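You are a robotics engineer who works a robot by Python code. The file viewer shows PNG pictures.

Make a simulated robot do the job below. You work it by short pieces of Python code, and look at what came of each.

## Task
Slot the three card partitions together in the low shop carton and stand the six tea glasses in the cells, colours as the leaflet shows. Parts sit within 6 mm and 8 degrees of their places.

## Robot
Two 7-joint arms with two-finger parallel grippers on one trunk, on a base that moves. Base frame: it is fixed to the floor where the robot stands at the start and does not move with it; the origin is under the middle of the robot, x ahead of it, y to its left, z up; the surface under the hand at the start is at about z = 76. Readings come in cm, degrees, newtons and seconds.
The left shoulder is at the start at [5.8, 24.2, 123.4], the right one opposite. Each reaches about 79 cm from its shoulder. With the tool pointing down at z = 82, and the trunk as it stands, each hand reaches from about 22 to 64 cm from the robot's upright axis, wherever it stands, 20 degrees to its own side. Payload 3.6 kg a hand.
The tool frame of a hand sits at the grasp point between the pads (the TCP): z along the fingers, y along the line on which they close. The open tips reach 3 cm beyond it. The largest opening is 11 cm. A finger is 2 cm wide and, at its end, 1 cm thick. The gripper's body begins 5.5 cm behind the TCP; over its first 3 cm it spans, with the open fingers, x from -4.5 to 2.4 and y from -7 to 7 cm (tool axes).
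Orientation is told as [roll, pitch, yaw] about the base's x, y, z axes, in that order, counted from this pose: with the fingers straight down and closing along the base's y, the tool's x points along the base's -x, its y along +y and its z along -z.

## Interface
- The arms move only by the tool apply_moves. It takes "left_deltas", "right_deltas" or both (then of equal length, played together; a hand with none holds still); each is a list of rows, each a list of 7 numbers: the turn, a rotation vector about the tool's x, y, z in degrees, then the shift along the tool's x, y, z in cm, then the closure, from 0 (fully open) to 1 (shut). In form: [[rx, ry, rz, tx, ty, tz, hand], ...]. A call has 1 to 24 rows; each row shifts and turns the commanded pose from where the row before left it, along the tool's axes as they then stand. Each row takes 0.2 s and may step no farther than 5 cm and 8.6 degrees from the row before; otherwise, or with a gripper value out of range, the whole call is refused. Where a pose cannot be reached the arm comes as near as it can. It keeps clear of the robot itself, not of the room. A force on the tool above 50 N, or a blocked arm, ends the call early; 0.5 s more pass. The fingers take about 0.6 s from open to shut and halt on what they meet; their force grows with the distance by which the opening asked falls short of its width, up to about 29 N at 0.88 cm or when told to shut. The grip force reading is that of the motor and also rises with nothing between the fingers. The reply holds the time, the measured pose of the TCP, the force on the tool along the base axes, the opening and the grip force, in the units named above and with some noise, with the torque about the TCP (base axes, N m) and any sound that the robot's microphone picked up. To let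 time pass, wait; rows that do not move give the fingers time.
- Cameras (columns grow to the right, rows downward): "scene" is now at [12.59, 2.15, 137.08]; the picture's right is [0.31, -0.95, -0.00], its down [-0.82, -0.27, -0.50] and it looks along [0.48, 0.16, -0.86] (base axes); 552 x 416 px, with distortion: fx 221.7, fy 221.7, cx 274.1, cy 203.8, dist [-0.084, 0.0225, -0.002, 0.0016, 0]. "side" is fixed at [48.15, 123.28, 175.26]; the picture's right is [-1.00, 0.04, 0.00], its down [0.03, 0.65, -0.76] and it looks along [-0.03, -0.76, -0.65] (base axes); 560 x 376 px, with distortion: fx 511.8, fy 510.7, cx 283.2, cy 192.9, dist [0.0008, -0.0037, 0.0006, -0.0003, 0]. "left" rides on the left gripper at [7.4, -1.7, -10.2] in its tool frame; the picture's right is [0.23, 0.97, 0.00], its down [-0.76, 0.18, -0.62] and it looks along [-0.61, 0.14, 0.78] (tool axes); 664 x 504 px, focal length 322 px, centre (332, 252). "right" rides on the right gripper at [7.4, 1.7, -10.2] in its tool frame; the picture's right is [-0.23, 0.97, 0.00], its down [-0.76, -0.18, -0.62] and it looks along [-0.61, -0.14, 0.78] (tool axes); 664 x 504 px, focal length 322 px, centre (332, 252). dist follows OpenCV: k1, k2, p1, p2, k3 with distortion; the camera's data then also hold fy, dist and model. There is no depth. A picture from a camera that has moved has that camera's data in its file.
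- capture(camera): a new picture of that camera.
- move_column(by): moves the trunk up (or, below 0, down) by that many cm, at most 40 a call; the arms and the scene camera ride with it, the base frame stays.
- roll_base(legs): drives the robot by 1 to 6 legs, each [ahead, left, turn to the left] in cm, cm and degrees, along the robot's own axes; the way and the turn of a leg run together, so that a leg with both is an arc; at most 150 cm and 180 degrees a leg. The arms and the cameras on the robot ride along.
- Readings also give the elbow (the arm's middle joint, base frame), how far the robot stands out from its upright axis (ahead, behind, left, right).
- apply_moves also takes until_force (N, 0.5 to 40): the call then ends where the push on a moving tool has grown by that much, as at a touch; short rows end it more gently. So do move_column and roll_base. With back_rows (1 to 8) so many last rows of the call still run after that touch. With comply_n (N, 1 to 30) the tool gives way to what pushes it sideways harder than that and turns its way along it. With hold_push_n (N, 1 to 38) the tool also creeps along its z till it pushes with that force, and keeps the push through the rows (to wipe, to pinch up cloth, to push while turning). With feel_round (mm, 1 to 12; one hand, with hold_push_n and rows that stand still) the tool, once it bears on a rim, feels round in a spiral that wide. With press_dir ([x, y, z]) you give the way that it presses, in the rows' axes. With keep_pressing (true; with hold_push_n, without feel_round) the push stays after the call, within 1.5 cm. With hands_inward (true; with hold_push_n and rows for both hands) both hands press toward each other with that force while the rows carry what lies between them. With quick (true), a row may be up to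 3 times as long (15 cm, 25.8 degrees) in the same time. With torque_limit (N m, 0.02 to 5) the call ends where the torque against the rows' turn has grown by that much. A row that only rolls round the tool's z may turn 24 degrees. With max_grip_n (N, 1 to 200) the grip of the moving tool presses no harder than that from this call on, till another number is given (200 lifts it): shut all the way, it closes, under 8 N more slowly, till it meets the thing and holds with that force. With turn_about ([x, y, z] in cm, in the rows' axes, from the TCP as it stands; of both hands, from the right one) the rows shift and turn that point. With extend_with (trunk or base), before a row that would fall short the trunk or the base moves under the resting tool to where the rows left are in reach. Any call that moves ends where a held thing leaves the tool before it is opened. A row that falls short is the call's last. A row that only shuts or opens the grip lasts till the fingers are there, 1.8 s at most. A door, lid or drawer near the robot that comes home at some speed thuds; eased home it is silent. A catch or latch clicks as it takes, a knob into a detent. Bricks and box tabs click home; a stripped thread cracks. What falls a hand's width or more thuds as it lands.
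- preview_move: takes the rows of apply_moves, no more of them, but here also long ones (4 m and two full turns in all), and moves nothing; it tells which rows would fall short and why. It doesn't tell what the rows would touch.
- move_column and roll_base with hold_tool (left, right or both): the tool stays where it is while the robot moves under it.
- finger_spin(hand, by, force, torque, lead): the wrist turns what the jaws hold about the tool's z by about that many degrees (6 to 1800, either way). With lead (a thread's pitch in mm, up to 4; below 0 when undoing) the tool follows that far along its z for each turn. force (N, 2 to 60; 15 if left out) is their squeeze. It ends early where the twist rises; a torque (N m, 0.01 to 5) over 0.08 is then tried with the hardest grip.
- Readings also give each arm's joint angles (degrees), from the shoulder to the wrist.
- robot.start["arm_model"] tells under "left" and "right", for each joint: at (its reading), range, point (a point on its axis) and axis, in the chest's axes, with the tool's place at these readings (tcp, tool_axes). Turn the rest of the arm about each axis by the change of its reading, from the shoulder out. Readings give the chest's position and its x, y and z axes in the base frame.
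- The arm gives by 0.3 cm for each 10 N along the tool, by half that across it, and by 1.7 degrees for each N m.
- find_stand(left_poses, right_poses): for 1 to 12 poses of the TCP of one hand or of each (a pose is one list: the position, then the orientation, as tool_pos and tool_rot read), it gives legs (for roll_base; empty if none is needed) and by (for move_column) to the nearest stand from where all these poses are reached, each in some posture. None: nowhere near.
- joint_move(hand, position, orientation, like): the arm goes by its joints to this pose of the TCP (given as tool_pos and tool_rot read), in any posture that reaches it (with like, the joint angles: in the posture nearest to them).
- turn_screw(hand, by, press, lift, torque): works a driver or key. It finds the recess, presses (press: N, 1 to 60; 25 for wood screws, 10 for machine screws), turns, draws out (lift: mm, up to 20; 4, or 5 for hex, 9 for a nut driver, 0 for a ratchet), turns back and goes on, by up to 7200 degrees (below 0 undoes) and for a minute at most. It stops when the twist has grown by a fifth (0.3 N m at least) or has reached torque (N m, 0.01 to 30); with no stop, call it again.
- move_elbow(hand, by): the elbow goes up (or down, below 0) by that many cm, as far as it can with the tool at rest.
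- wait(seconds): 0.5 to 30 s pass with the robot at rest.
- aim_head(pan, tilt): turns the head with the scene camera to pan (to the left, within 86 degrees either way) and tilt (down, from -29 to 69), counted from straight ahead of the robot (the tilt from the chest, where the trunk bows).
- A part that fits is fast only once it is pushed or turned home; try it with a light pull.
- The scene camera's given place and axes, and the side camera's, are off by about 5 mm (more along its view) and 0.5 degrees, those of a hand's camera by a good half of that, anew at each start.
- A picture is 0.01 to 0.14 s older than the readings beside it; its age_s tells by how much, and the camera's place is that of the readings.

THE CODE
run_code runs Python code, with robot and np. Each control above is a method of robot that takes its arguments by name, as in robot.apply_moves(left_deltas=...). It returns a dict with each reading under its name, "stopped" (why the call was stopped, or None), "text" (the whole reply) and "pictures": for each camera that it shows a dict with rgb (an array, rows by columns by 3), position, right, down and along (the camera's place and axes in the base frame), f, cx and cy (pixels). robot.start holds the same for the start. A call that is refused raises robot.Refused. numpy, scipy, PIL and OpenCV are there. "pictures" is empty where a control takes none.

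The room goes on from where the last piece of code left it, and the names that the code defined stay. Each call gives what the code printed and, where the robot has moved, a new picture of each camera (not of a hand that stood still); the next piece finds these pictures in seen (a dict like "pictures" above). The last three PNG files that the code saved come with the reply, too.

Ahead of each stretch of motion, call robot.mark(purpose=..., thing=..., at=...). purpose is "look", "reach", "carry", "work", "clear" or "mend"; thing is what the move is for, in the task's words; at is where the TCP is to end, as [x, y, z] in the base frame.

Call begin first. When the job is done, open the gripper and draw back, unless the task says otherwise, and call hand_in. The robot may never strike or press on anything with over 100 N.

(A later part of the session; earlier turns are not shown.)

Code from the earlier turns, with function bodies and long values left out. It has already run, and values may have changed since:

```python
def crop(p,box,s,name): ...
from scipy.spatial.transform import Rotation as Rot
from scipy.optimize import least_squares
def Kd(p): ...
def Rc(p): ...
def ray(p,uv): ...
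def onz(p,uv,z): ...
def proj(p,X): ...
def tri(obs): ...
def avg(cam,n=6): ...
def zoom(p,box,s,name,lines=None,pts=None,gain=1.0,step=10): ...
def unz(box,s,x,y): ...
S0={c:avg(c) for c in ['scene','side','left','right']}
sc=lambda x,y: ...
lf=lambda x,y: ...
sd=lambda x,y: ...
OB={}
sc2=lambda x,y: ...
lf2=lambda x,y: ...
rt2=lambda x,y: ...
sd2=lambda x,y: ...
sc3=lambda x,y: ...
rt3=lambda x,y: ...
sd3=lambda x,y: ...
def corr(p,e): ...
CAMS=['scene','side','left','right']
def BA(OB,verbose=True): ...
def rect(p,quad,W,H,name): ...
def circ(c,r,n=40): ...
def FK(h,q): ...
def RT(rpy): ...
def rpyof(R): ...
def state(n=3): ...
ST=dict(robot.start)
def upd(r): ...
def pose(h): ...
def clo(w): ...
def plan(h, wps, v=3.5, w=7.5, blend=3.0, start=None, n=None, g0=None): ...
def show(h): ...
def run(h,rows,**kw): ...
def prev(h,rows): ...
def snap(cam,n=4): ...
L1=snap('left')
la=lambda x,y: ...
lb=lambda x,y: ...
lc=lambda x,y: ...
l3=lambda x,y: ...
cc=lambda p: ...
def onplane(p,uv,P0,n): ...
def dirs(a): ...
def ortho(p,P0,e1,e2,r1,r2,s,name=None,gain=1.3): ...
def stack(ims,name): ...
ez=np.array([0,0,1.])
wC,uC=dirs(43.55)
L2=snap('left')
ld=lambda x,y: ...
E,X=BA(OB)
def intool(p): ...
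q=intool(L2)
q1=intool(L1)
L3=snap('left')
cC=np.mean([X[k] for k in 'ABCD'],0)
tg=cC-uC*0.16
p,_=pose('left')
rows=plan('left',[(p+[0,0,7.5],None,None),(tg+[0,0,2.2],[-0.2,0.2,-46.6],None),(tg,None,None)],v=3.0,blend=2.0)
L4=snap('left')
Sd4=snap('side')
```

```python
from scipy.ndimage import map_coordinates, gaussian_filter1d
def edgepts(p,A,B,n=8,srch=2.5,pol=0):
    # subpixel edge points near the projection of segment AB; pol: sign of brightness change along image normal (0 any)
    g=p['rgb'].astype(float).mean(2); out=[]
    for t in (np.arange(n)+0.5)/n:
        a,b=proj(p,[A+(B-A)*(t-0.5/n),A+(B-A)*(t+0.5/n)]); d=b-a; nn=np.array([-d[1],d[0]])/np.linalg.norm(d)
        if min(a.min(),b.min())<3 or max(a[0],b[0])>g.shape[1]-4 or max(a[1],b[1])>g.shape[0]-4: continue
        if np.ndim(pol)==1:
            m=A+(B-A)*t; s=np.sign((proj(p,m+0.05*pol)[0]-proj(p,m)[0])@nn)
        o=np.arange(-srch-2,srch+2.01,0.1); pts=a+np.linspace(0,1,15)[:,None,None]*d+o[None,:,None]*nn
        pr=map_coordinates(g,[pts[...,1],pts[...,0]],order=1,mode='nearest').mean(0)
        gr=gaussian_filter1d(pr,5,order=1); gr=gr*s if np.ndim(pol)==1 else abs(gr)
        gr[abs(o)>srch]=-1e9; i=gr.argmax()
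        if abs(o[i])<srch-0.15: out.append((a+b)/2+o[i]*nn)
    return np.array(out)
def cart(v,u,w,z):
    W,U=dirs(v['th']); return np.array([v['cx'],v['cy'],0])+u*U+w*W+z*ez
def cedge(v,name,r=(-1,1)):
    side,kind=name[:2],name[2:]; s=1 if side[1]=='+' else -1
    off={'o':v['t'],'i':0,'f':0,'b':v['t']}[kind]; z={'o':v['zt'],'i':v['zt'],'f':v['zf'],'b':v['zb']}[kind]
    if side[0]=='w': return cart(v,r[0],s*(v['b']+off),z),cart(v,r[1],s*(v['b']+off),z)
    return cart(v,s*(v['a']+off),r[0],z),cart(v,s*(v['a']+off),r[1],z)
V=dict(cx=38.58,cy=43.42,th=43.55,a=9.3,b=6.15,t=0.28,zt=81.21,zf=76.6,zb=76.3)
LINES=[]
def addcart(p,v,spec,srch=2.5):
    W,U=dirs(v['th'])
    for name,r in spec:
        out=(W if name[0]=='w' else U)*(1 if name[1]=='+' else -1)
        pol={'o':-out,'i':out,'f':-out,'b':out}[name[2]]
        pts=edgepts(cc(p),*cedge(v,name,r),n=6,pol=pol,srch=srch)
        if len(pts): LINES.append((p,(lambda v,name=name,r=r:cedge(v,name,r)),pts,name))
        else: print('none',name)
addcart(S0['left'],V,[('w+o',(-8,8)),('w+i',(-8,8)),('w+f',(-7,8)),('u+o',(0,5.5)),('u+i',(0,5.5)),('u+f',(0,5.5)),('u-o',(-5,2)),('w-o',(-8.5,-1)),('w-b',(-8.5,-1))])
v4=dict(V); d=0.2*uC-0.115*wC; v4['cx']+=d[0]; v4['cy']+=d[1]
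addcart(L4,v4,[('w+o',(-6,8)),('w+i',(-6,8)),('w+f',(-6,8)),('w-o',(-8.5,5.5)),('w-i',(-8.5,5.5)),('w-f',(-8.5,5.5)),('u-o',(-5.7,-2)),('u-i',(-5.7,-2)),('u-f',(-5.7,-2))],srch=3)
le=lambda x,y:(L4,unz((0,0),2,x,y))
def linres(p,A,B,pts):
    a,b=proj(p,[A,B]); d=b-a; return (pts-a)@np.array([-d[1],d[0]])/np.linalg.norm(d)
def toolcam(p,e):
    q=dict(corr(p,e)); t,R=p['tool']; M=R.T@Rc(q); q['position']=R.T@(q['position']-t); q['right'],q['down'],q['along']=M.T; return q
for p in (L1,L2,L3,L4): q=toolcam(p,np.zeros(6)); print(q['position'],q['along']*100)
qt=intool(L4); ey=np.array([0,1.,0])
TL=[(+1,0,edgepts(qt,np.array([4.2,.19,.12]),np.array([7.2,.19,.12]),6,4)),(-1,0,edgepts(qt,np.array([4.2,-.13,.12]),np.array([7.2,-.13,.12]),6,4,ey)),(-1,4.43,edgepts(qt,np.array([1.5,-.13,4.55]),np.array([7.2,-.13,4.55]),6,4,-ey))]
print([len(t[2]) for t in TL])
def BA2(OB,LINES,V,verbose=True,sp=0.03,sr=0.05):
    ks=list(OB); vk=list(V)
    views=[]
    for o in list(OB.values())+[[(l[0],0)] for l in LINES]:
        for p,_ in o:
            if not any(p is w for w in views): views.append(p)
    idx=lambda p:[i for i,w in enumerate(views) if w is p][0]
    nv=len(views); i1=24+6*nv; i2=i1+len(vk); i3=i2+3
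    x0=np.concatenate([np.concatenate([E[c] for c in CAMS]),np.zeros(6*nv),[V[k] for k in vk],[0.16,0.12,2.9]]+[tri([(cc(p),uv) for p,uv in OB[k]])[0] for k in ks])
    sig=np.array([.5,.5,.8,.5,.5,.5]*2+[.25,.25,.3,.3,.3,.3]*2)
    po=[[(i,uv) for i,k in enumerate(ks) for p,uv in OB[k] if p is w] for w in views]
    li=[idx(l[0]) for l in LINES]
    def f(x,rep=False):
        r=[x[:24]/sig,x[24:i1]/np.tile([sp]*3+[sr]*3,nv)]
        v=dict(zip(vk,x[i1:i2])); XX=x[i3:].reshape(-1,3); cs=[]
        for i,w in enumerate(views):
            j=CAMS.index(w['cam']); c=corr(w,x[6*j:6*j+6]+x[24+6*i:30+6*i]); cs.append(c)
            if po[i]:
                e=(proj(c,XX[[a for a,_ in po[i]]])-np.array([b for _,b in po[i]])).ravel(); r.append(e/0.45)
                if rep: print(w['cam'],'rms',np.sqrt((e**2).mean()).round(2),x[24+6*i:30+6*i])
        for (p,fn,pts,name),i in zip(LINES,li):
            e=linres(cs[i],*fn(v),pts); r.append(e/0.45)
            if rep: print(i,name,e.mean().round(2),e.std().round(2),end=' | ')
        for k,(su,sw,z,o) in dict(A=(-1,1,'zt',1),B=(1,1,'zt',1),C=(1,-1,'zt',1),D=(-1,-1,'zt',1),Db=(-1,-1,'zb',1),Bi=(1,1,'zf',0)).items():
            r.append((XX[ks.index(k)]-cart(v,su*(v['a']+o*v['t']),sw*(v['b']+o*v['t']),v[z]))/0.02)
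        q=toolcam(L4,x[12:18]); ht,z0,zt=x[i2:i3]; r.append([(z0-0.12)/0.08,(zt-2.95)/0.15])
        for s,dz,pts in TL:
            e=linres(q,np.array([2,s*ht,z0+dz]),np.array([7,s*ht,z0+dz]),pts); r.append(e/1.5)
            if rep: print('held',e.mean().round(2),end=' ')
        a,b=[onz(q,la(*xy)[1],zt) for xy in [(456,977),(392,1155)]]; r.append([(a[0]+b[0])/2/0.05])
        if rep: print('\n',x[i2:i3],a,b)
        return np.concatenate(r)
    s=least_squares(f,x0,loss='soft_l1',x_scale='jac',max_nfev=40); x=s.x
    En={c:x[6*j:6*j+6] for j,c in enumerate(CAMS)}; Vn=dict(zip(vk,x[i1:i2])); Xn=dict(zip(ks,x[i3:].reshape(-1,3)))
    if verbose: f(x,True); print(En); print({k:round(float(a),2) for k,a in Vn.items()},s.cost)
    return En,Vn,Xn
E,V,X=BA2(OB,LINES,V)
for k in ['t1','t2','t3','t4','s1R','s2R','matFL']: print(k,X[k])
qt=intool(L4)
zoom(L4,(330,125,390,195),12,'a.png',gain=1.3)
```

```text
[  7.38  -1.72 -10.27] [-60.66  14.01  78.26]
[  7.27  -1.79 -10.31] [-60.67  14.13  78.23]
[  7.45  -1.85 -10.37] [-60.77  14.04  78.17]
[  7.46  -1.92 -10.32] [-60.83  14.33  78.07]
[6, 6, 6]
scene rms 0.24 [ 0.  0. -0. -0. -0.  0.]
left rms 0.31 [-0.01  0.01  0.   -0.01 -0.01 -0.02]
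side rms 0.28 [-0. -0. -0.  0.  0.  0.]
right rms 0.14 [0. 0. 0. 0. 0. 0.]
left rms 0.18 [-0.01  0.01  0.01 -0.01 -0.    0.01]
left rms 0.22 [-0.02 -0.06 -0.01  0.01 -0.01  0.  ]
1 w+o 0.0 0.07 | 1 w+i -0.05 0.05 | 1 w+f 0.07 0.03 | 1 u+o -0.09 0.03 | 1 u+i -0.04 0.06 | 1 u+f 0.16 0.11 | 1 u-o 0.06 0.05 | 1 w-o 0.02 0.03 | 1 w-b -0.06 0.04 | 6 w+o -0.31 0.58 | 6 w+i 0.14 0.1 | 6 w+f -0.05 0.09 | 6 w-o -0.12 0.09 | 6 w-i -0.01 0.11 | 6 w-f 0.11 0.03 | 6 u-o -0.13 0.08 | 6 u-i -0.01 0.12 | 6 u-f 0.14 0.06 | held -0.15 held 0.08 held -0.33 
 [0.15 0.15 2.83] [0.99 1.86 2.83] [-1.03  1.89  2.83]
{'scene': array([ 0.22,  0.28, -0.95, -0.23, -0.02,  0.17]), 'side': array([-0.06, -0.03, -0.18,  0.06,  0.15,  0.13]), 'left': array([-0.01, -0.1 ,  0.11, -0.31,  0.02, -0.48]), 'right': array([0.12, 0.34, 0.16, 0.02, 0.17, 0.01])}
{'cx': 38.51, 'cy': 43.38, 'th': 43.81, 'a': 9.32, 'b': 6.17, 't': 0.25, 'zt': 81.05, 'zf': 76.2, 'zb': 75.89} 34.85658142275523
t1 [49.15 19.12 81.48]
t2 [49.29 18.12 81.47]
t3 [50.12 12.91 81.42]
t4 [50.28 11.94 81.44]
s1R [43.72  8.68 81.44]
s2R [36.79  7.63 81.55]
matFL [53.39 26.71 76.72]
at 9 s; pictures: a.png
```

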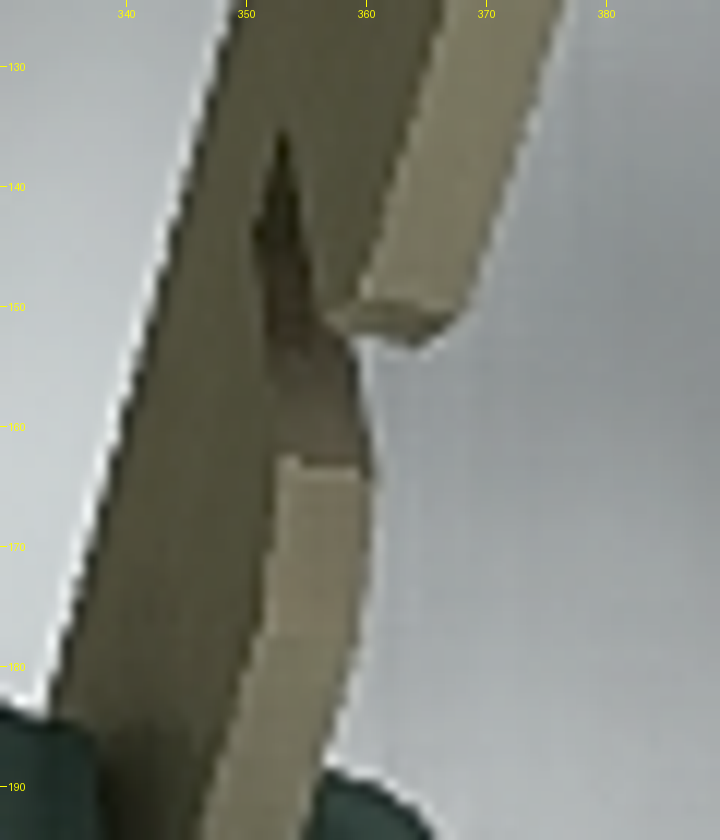

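```python
ps=[robot.capture(camera='left')['pictures']['left'] for i in range(12)]
A=np.array([np.r_[p['position'],p['along']*100,p['right']*100] for p in ps]); print(A); print(A.mean(0),A.std(0)); print(L4['position'])
print(S0['left']['position'],S0['right']['position'])
ps=[robot.capture(camera='right')['pictures']['right'] for i in range(4)]
print(np.array([p['position'] for p in ps])); print(ST['right_tool_pos'],ST['right_tool_rot'])
Rch=np.array(ST['chest axes']).T; pch=np.array(ST['chest position'])
for h in ['left','right']:
    p,R,pts=FK(h,ST[h+'_joint angles']); print(Rch@p+pch,rpyof(Rch@R))
print(ST['text'])
```

```text
[[ 31.93  47.29  97.78  52.17 -34.35 -78.1   54.97  83.54  -0.03]
 [ 31.93  47.29  97.78  52.17 -34.35 -78.1   54.97  83.54  -0.03]
 [ 31.93  47.29  97.78  52.17 -34.35 -78.1   54.97  83.54  -0.03]
 [ 31.93  47.29  97.78  52.17 -34.35 -78.1   54.97  83.54  -0.03]
 [ 31.93  47.29  97.78  52.17 -34.35 -78.1   54.97  83.54  -0.03]
 [ 31.93  47.29  97.78  52.17 -34.35 -78.1   54.97  83.54  -0.03]
 [ 31.93  47.29  97.78  52.17 -34.35 -78.1   54.97  83.54  -0.03]
 [ 31.93  47.29  97.78  52.17 -34.35 -78.1   54.97  83.54  -0.03]
 [ 31.93  47.29  97.78  52.17 -34.35 -78.1   54.97  83.54  -0.03]
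 [ 31.93  47.29  97.78  52.17 -34.35 -78.1   54.97  83.54  -0.03]
 [ 31.93  47.29  97.78  52.17 -34.35 -78.1   54.97  83.54  -0.03]
 [ 31.93  47.29  97.78  52.17 -34.35 -78.1   54.97  83.54  -0.03]]
[ 31.93  47.29  97.78  52.17 -34.35 -78.1   54.97  83.54  -0.03] [0. 0. 0. 0. 0. 0. 0. 0. 0.]
[31.93 47.29 97.78]
[ 36.91  24.22 117.22] [ 40.04  -5.47 118.01]
[[ 40.04  -5.49 118.04]
 [ 40.04  -5.49 118.04]
 [ 40.04  -5.49 118.04]
 [ 40.04  -5.49 118.04]]
[47.56, -7.07, 107.76] [0.1, 0.1, 0.0]
[38.49 43.27 87.6 ] [ -0.03  -0.14 -46.5 ]
[ 47.54  -6.9  107.79] [ 0.01  0.04 -0.02]
time: 9.2
left_tool_pos: [38.44, 43.19, 87.46]
left_tool_rot: [-0.1, 0.0, -46.5]
left_force: [0.1, 0.0, 0.0]
left_moment: [0.05, -0.05, -0.02]
left_width: 0.25
left_gripper_force: 28.9
left_joint angles: [25.5, 71.1, -37.0, 104.8, 96.8, -94.8, 8.0]
left_elbow: [11.93, 53.01, 113.16]
right_tool_pos: [47.56, -7.07, 107.76]
right_tool_rot: [0.1, 0.1, 0.0]
right_force: [0.5, -0.7, -0.1]
right_moment: [-0.04, -0.03, 0.0]
right_width: 10.98
right_gripper_force: 0.0
right_joint angles: [112.8, 20.9, -105.7, 94.1, -103.7, 95.4, -139.1]
right_elbow: [34.91, -32.85, 131.31]
left joints allow a turn about the tool's z of: [180.0, -160.0]
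trunk travel left (down, up): [-34.9, 41.4]
robot x, y, heading: [0.24, 0.1, -0.3]
stands out: [53.4, 27.3, 60.3, 39.4]
chest position: [3.99, 0.07, 123.52]
chest axes: [[0.9942, 0.0, -0.1076], [0.0, 1.0, -0.0001], [0.1076, 0.0001, 0.9942]]
head pan, tilt: [18.1, 59.7]
at 9 s; pictures: none, as the robot has not moved
```

```python
OFF={}
for h in ('left','right'):
    t=np.array(robot.start[h+'_tool_pos']); R=RT(robot.start[h+'_tool_rot']); p=robot.start['pictures'][h]
    OFF[h]=(R.T@(p['position']-t),R.T@Rc(p))
def toolof(p,h):
    R=Rc(p)@OFF[h][1].T; return p['position']-R@OFF[h][0],R
def pose(h): return toolof(robot.capture(camera=h)['pictures'][h],h)
for p in (L1,L2,L3,L4): p['tool']=toolof(p,'left'); print(p['tool'][0],rpyof(p['tool'][1]))
E,V,X=BA2(OB,LINES,V)
for k in ['t1','t2','t3','t4','s1R','s2R','matFL']: print(k,X[k])
qt=intool(L4)
z0=L3['tool'][0][2]-np.mean([X[k][2] for k in ['t1','t2','t3','t4']]); print('z0',z0)
a,b=[onz(qt,unz((330,125),12,*xy),z0) for xy in [(412,302),(303,635)]]; print(a,b,(a+b)/2)
t,R=L4['tool']; W,U=dirs(V['th']); c0=cart(V,0,0,0)
ctr=t+R@((a+b)/2-[3.13,0,0]); print('centre u,w',(ctr-c0)@U,(ctr-c0)@W,ctr)
t3,R3=L3['tool']; print(R3.T@(np.mean([X[k] for k in ['t1','t2','t3','t4']],0)-t3))
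```

```text
[49.39 15.6  90.06] [ -0.15  -0.01 -80.49]
[49.81 15.33 81.71] [ -0.25   0.18 -81.12]
[49.7  15.44 81.69] [ -0.26   0.13 -81.19]
[38.42 43.18 87.43] [ -0.02  -0.13 -46.29]
scene rms 0.24 [ 0.  0. -0. -0. -0.  0.]
left rms 0.3 [-0.01  0.01  0.   -0.   -0.01 -0.02]
side rms 0.28 [-0. -0. -0.  0.  0.  0.]
right rms 0.13 [ 0.  0.  0.  0.  0. -0.]
left rms 0.18 [-0.    0.01  0.01 -0.01 -0.    0.01]
left rms 0.22 [-0.01 -0.06 -0.01  0.01 -0.01  0.  ]
1 w+o 0.01 0.06 | 1 w+i -0.05 0.04 | 1 w+f 0.07 0.03 | 1 u+o -0.08 0.03 | 1 u+i -0.03 0.06 | 1 u+f 0.14 0.1 | 1 u-o 0.06 0.05 | 1 w-o 0.01 0.03 | 1 w-b -0.07 0.04 | 6 w+o -0.33 0.59 | 6 w+i 0.13 0.1 | 6 w+f -0.04 0.09 | 6 w-o -0.12 0.09 | 6 w-i -0.02 0.1 | 6 w-f 0.14 0.02 | 6 u-o -0.13 0.08 | 6 u-i -0.01 0.12 | 6 u-f 0.13 0.06 | held -0.11 held 0.18 held -0.42 
 [0.15 0.13 2.86] [0.99 1.85 2.86] [-1.02  1.87  2.86]
{'scene': array([ 0.22,  0.32, -0.9 , -0.24, -0.03,  0.15]), 'side': array([-0.05, -0.01, -0.16,  0.06,  0.15,  0.12]), 'left': array([-0.04, -0.15,  0.16, -0.3 ,  0.06, -0.49]), 'right': array([ 0.12,  0.29,  0.19,  0.02,  0.16, -0.01])}
{'cx': 38.49, 'cy': 43.36, 'th': 43.83, 'a': 9.33, 'b': 6.17, 't': 0.25, 'zt': 80.98, 'zf': 76.13, 'zb': 75.82} 34.10812546513672
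t1 [49.12 19.11 81.43]
t2 [49.27 18.12 81.42]
t3 [50.1  12.91 81.36]
t4 [50.25 11.94 81.38]
s1R [43.7   8.68 81.39]
s2R [36.78  7.62 81.48]
matFL [53.37 26.7  76.66]
z0 0.2878498260905076
[3.74 0.02 0.29] [2.71 0.   0.29] [3.22 0.01 0.29]
centre u,w 0.00020183208702021098 -0.16518953764574737 [38.37 43.25 87.14]
[ 0.08 -0.    0.29]
at 9 s; pictures: none, as the robot has not moved
```

```python
def rows_from(h,poses,start=None):
    p,R=start if start is not None else pose(h); rows=[]
    for q,o,c in poses:
        Q=RT(o) if np.ndim(o)==1 else o; q=np.array(q,float)
        rows.append([float(x) for x in list(np.degrees(Rot.from_matrix(R.T@Q).as_rotvec()))+list(R.T@(q-p))+[c]]); p,R=q,Q
    return rows
t,R=pose('left'); xy=(t+0.165*W)[:2]
zs=[86.9,86.4,86.0,85.7,85.4,85.0,84.2,83.2,82.3,81.7,81.35,81.15,81.0,80.87,80.74,80.62,80.5]
rows=rows_from('left',[([*xy,z],[-0.17,-0.16,-46.17],1.0) for z in zs])
robot.mark(purpose='carry',thing='long card partition',at=[*xy,80.9])
r=run('left',rows,until_force=3.5); print(r['text'][:300])
def snap(cam,n=4):
    p=avg(cam,n); p['cam']=cam
    if cam in('left','right'):
        p['tool']=toolof(p,cam); print(cam,'tool',p['tool'][0],rpyof(p['tool'][1]))
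    return p
L5=snap('left'); Sd5=snap('side')
def cview(p,z=None,name='b.png',s=60): return ortho(cc(p),cart(V,0,0,V['zt'] if z is None else z),-dirs(V['th'])[1],dirs(V['th'])[0],(-11,11),(-8,8),s,name)
cview(L5); zoom(Sd5,(250,212,366,336),8,'c.png',gain=1.2)
```

```text
left stop: stopped in row 13 (left hand): the force on the tool changed by as much as was asked; the commanded pose now lies on the row's line, as far along as the tool got pos [38.65, 43.34, 81.46] rot [-0.1, 0.0, -46.5] F [0.2, -0.8, 0.8] M [0.02, -0.01, 0.02] w 0.25 gf 29.0 
  q [21.6, 64.0, -37.0, 96.5, 88.2, -89.3, 1.9] elbow [12.24, 51.4, 109.31] chest [3.99, 0.07, 123.5] t 12.9
time: 12.9
left_tool_pos: [38.65, 43.34, 81.46]
left_tool_rot: [-0.1, 0.0, -46.5]
left_force: [0.2, -0.8, 0.8]
left_moment: [0.02, -0.01, 0.02]
left_width: 0.25
left_gripper_force: 29.0
left_joint angles: [21.6, 64.0, -37.0, 96.5, 88.2, -89.3, 1.9]
left_elbow: [12.24, 51.4, 109.31]
right_tool_pos: [
left tool [38.76 43.44 81.38] [ -0.07  -0.18 -46.39]
at 13 s; pictures: scene, left, side, b.png, c.png
```

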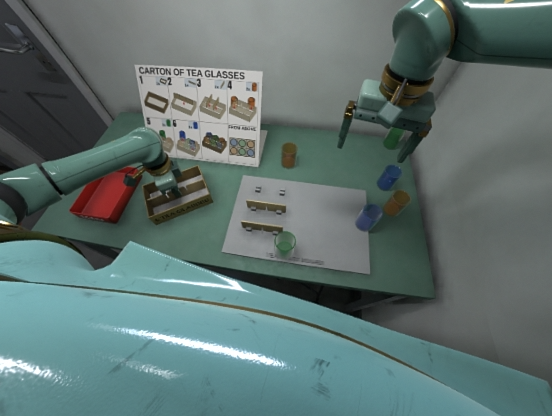

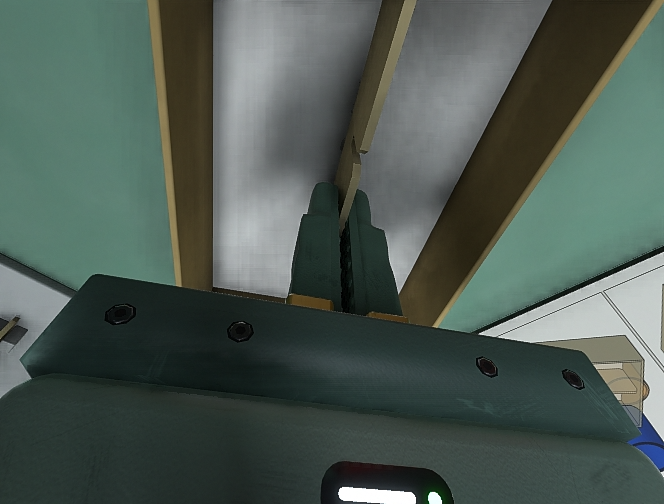

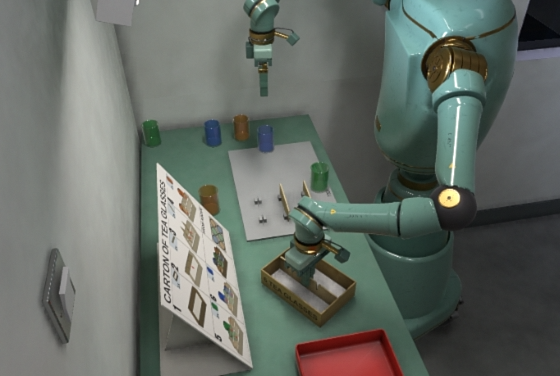

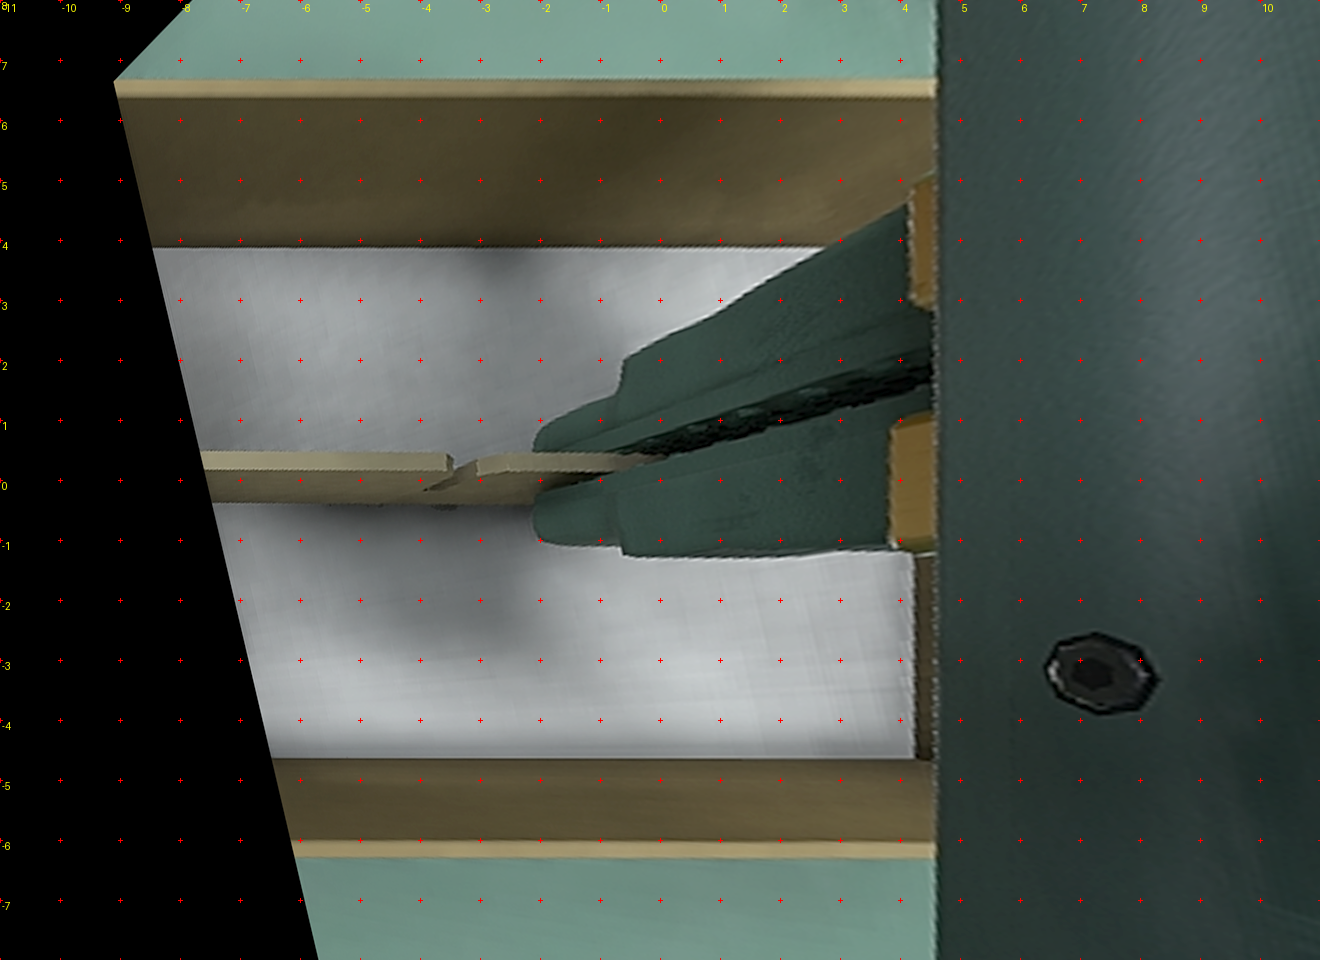

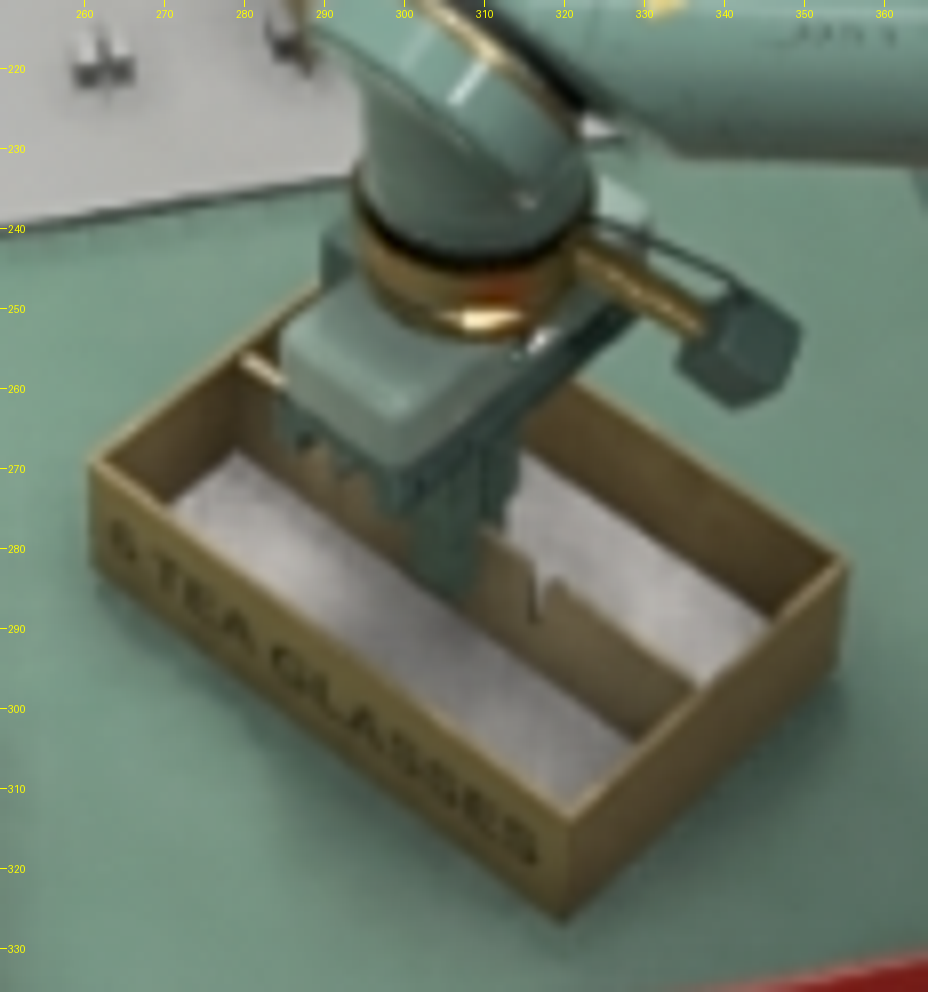

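```python
c0=cart(V,0,0,V['zt'])
stack([ortho(cc(Sd4),c0+0.05*W,U,ez,(-11,11),(-6,8),45),ortho(cc(Sd5),c0+0.26*W,U,ez,(-11,11),(-6,2),45),ortho(cc(Sd5),c0+6.42*W,U,ez,(-11,11),(-6,1),45)],'a.png')
nP,uP=dirs(8.85)
cS2=X['s2R']+uP*5.75; cS2[2]=81.4
stack([ortho(cc(p),cS2+nP*.15,uP,ez,(-8,8),(-5.5,1),60) for p in (L1,L2)]+[ortho(cc(L2),cS2+nP*7.15,uP,ez,(-8,8),(-5.5,1),60)],'b.png')
Sc5=snap('scene'); zoom(Sc5,(130,155,230,235),11,'c.png',gain=1.4)
```

```text
at 13 s; pictures: a.png, b.png, c.png
```

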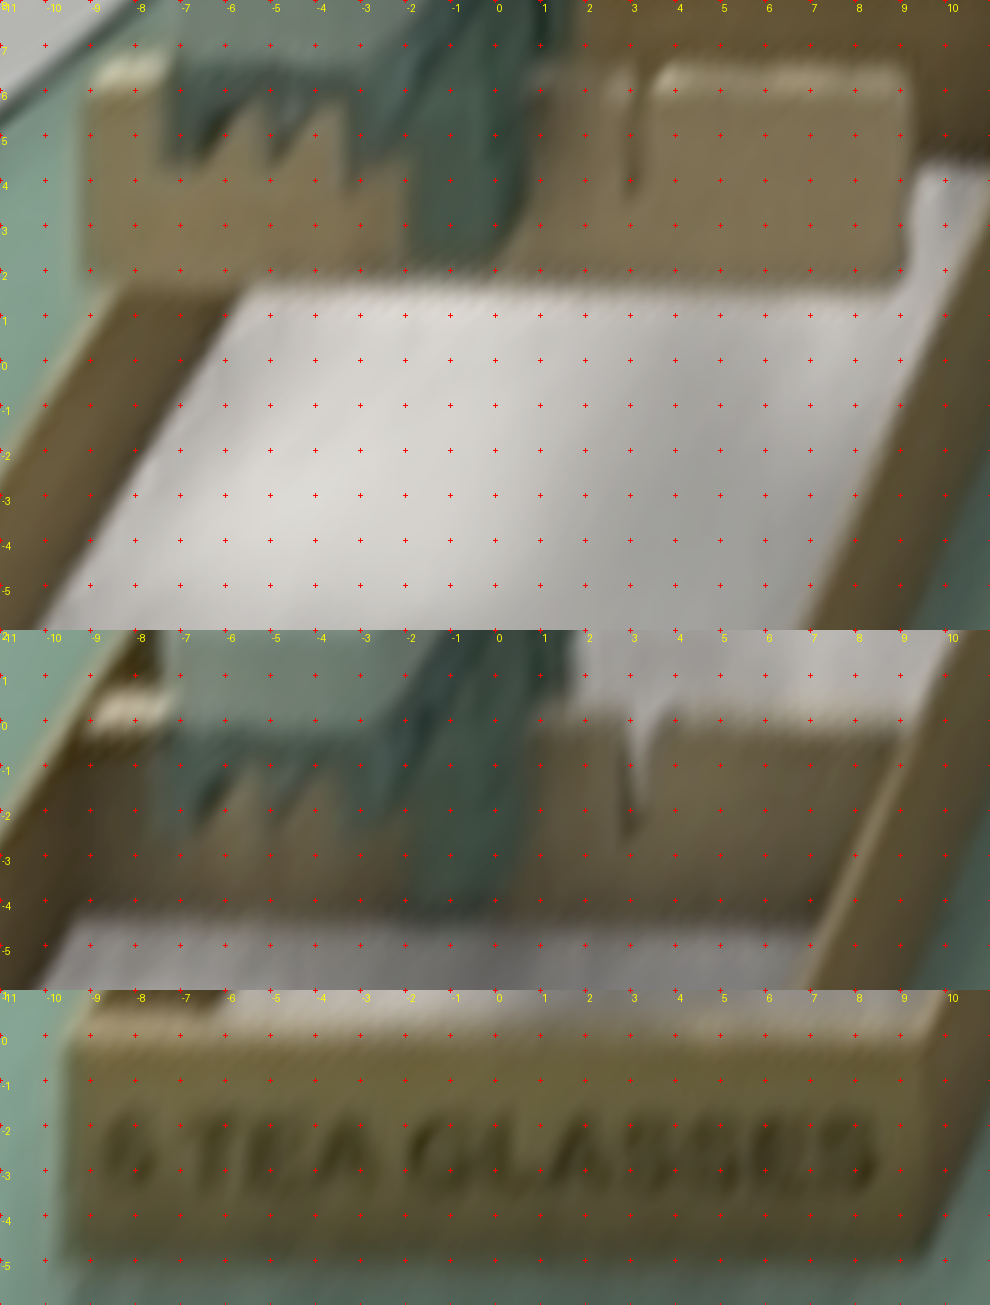

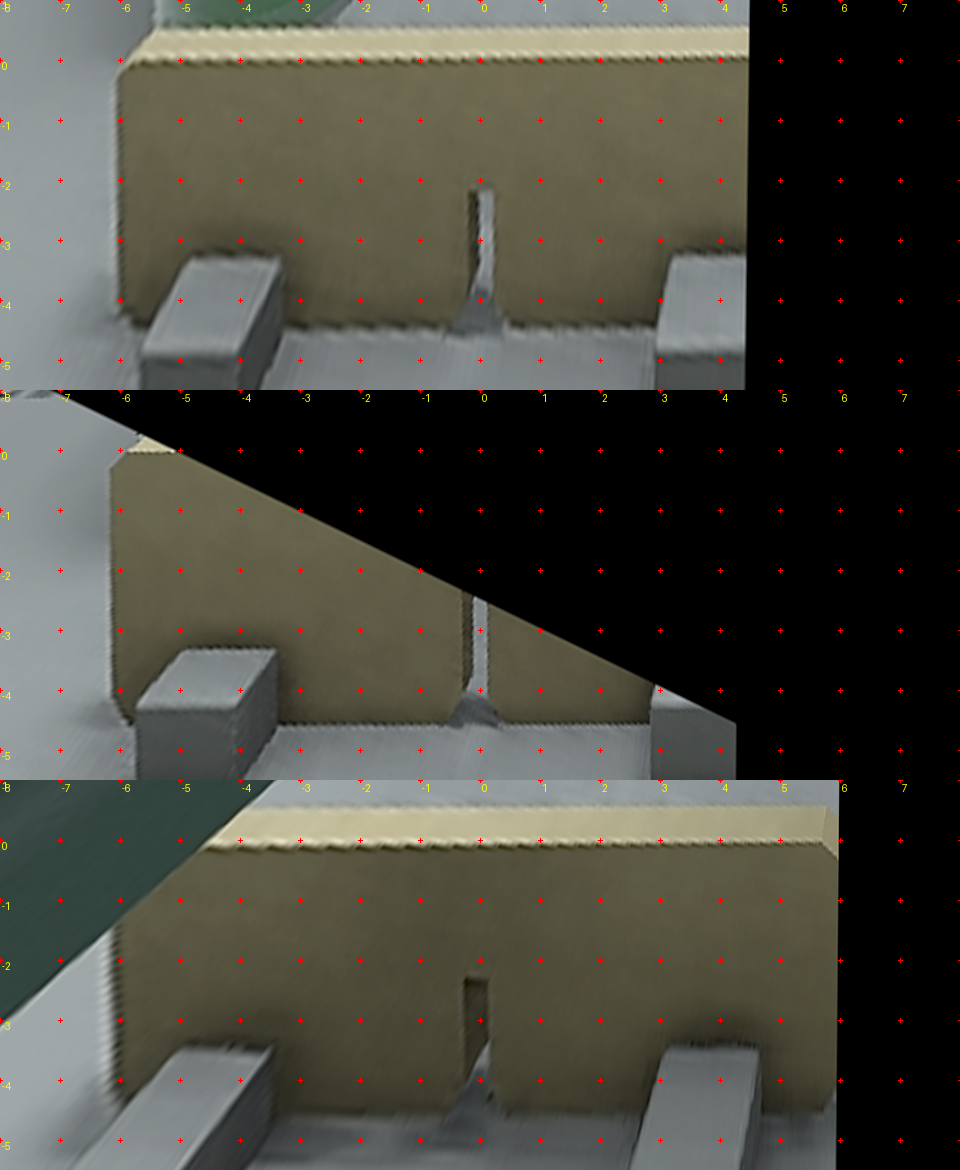

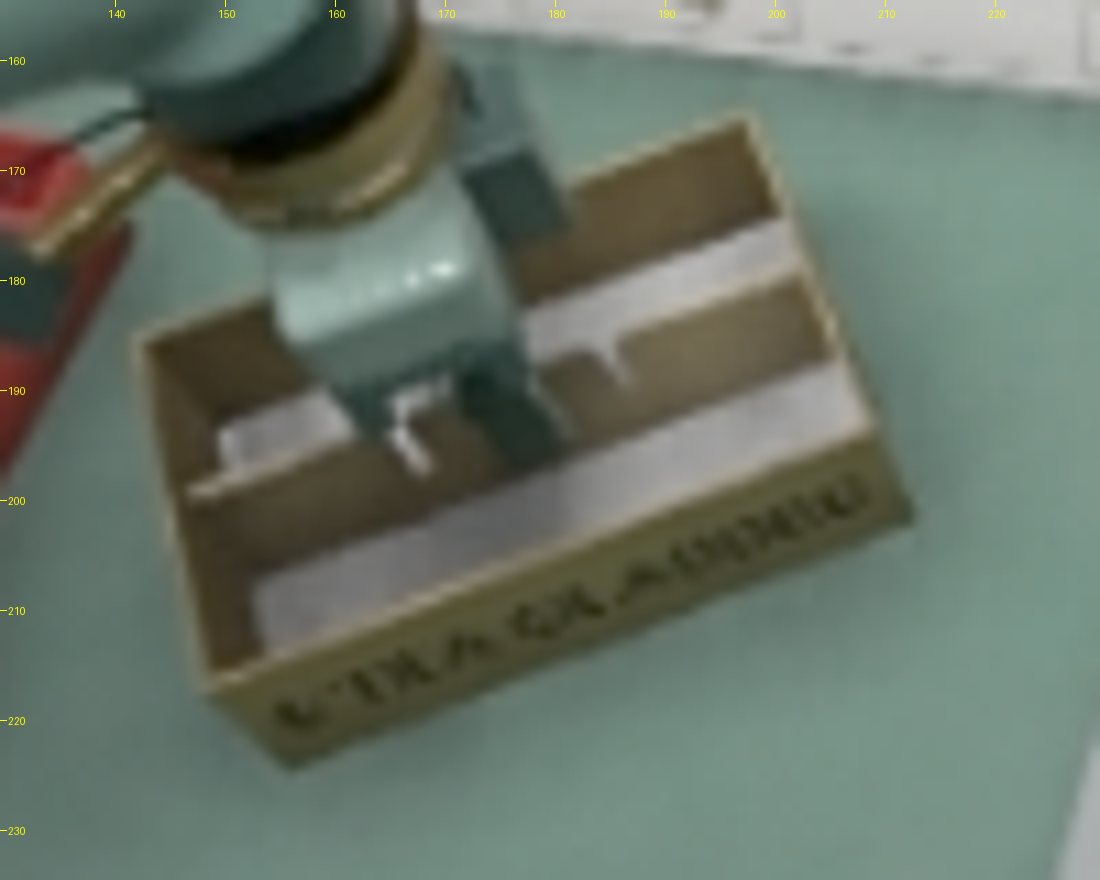

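```python
r=run('left',[[0,0,0,0,-0.1,0.12,1],[0,0,0,0,0,0.12,1],[0,0,0,0,0,0,1],[0,0,0,0,0,0,1]]); print(r['text'][:400])
L6=snap('left'); cview(L6);
```

```text
left stop: None pos [38.57, 43.32, 81.47] rot [0.1, 0.3, -46.6] F [1.5, 0.1, 6.2] M [0.17, 0.13, -0.04] w 0.25 gf 28.9 
  q [21.6, 63.9, -37.2, 96.6, 87.9, -89.4, 2.2] elbow [12.24, 51.4, 109.31] chest [3.97, 0.04, 123.51] t 13.7
time: 13.7
left_tool_pos: [38.57, 43.32, 81.47]
left_tool_rot: [0.1, 0.3, -46.6]
left_force: [1.5, 0.1, 6.2]
left_mean force: [0.82, -0.14, 5.72]
left_moment: [0.17, 0.13, -0.04]
left_width: 0.25
left_gripper_force: 28.9
left_joint angles: [21.6, 63.9, -37.2, 96.6, 87.9, -89.4, 2.2]
left_elbow: [12.24, 51.4, 109.31]
right_tool_pos: [47.54, -7.09, 107.75]
right_tool_rot: [0.1, 0.1, 0.0]
right_force
left tool [38.59 43.49 81.27] [  0.     0.13 -46.35]
at 14 s; pictures: scene, side, b.png
```

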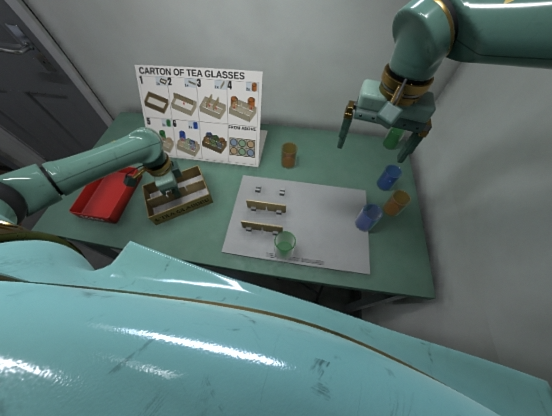

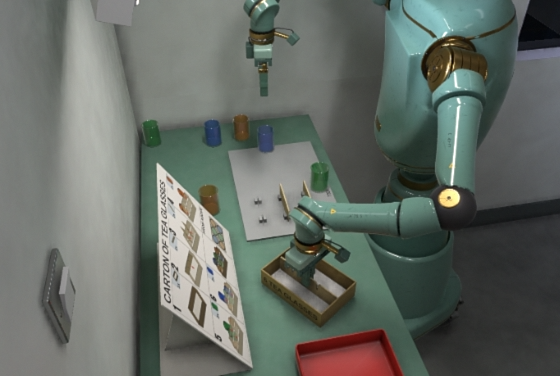

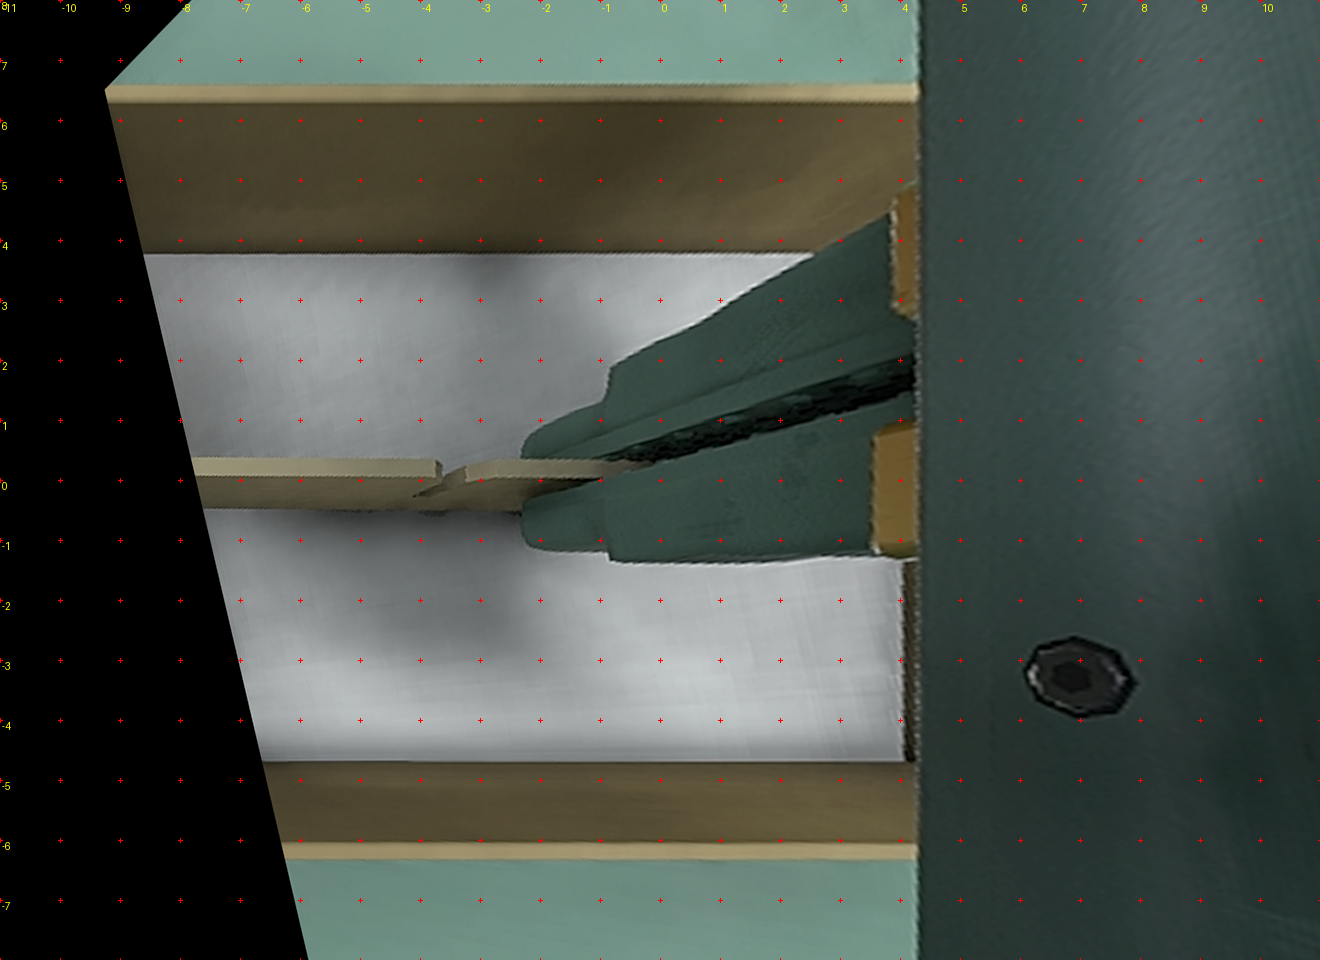

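```python
robot.mark(purpose='clear',thing='long card partition',at=[38.6,43.4,88])
r=run('left',[[0,0,0,0,0.02,-0.12,1],[0,0,0,0,0,0,clo(1.3)],[0,0,0,0,0,0,clo(2.2)]])
L7=snap('left'); cview(L7,81.15);
```

```text
left stop: None pos [38.51, 43.44, 81.33] rot [-0.2, -0.2, -46.6] F [-0.7, 0.6, -0.6] M [-0.02, 0.0, -0.01] w 2.22 gf 0.1 
  q [21.4, 63.9, -37.0, 96.4, 88.2, -88.9, 1.6] elbow [12.07, 51.31, 109.14] chest [3.99, 0.08, 123.5] t 15.1
left tool [38.62 43.44 81.3 ] [ -0.19  -0.24 -46.4 ]
at 15 s; pictures: scene, left, side, b.png
```

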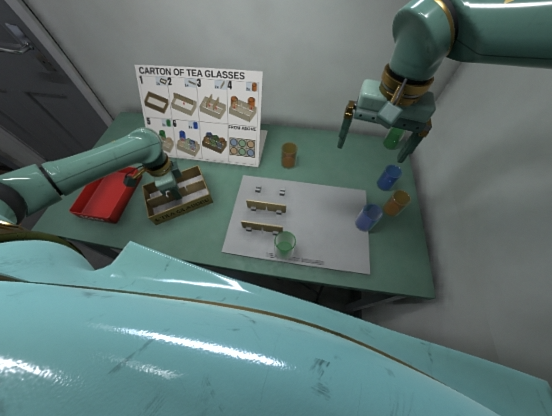

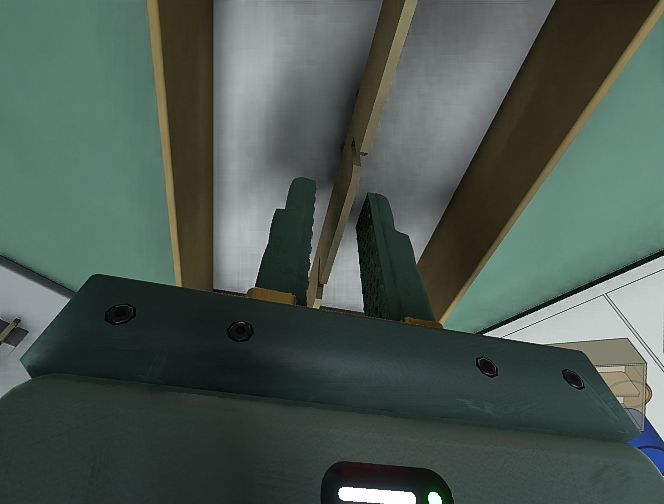

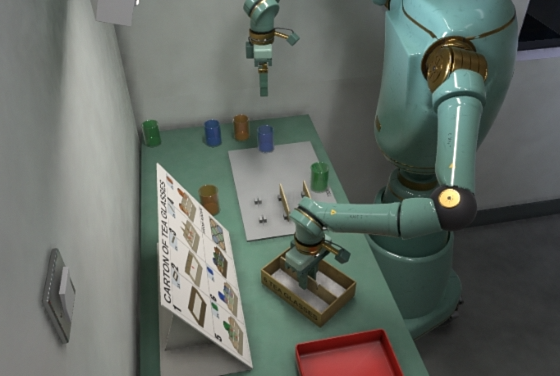

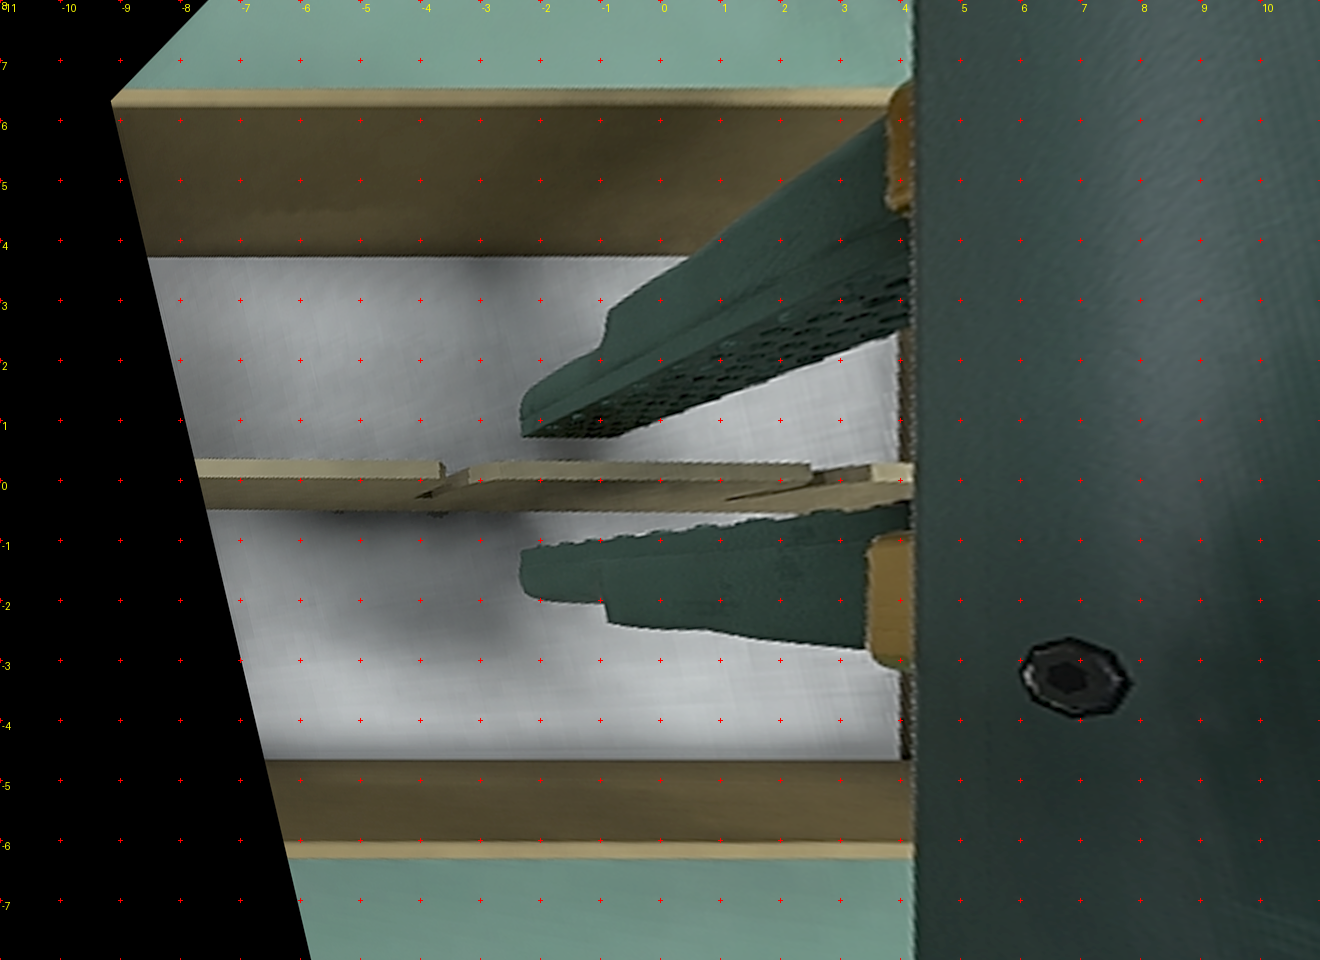

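```python
v7=dict(V); d=0.12*W; v7['cx']+=d[0]; v7['cy']+=d[1]; v7['zt']=81.05; v7['zf']=76.2
addcart(L7,v7,[('w+o',(-3,7)),('w+i',(-3,7)),('w+f',(-4,7)),('w-o',(-3,5.5)),('w-i',(-3,5.5)),('w-f',(-6,5.5))],srch=4)
E,V,X=BA2(OB,LINES,V,sp=0.09,sr=0.15)
W,U=dirs(V['th'])
cL=np.mean([X[k] for k in ['t1','t2','t3','t4']],0); print(cL)
cS1=cL-7.0*nP; cS2=cL-14*nP; print(cS1,X['s1R']+5.8*uP,cS2,X['s2R']+5.8*uP)
g=cS1-2.2*uP; g[2]=81.85
t,R=pose('left')
rows=plan('left',[(t+[0,0,7],None,None),(g+[0,0,6.5],[0,0,-81.15],None),(g,None,None)],v=2.8,blend=1.8)
prev('left',rows)
robot.mark(purpose='reach',thing='first short card partition',at=list(g))
run('left',rows)
L8=snap('left'); zoom(L8,(200,0,520,340),3,'a.png',step=20,gain=1.3)
Sd8=snap('side'); zoom(Sd8,(250,212,366,336),8,'c.png',gain=1.2)
ex=np.array([1.,0,0])
def tview(p,z,name='b.png',r1=(-4,8),r2=(-3,3),s=100): return ortho(intool(p),[0,0,z],ex,-ey,r1,r2,s,name)
tview(L8,0.35);
```

```text
scene rms 0.24 [ 0.01  0.01 -0.01 -0.02 -0.    0.02]
left rms 0.29 [-0.02  0.04  0.01 -0.05  0.01 -0.03]
side rms 0.26 [-0.   -0.   -0.    0.    0.02  0.01]
right rms 0.13 [0.01 0.02 0.01 0.   0.03 0.02]
left rms 0.17 [-0.04 -0.    0.03 -0.01  0.01 -0.  ]
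left rms 0.21 [-0.02 -0.08 -0.03 -0.02 -0.06  0.02]
1 w+o -0.02 0.05 | 1 w+i -0.01 0.02 | 1 w+f 0.03 0.03 | 1 u+o -0.04 0.03 | 1 u+i -0.08 0.05 | 1 u+f 0.14 0.1 | 1 u-o 0.07 0.05 | 1 w-o 0.01 0.03 | 1 w-b -0.06 0.04 | 6 w+o -0.42 0.59 | 6 w+i 0.17 0.1 | 6 w+f -0.07 0.08 | 6 w-o -0.05 0.08 | 6 w-i -0.11 0.06 | 6 w-f 0.22 0.02 | 6 u-o -0.12 0.07 | 6 u-i 0.09 0.11 | 6 u-f 0.03 0.06 | 7 w+o 0.43 1.66 | 7 w+i 0.02 0.18 | 7 w+f 0.08 0.03 | 7 w-o -0.11 0.1 | 7 w-i 0.15 0.11 | 7 w-f -0.07 0.05 | held -0.06 held 0.15 held -0.31 
 [0.15 0.12 2.9 ] [1.   1.86 2.9 ] [-1.02  1.87  2.9 ]
{'scene': array([ 0.17,  0.31, -0.92, -0.24, -0.03,  0.26]), 'side': array([-0.12, -0.09, -0.07,  0.02,  0.18,  0.17]), 'left': array([-0.06, -0.16,  0.16, -0.22,  0.08, -0.31]), 'right': array([0.1 , 0.19, 0.15, 0.02, 0.14, 0.07])}
{'cx': 38.5, 'cy': 43.41, 'th': 43.71, 'a': 9.32, 'b': 6.16, 't': 0.25, 'zt': 81.06, 'zf': 76.24, 'zb': 75.92} 48.34357529757952
[49.64 15.56 81.39]
[42.73 14.48 81.39] [42.76 14.46 81.34] [35.81 13.41 81.39] [35.85 13.43 81.45]
18 rows: every row is in reach
left stop: None pos [43.04, 12.38, 81.71] rot [-0.2, 0.3, -81.5] F [-0.1, 0.6, 0.0] M [-0.02, -0.01, -0.02] w 2.22 gf 0.0 
  q [42.9, 24.2, -59.1, 94.4, 82.3, -116.5, 12.2] elbow [24.9, 34.72, 100.67] chest [3.99, 0.07, 123.51] t 19.2
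left tool [43.08 12.24 81.65] [ -0.18   0.2  -81.12]
at 19 s; pictures: scene, left, side, a.png, c.png, b.png
```

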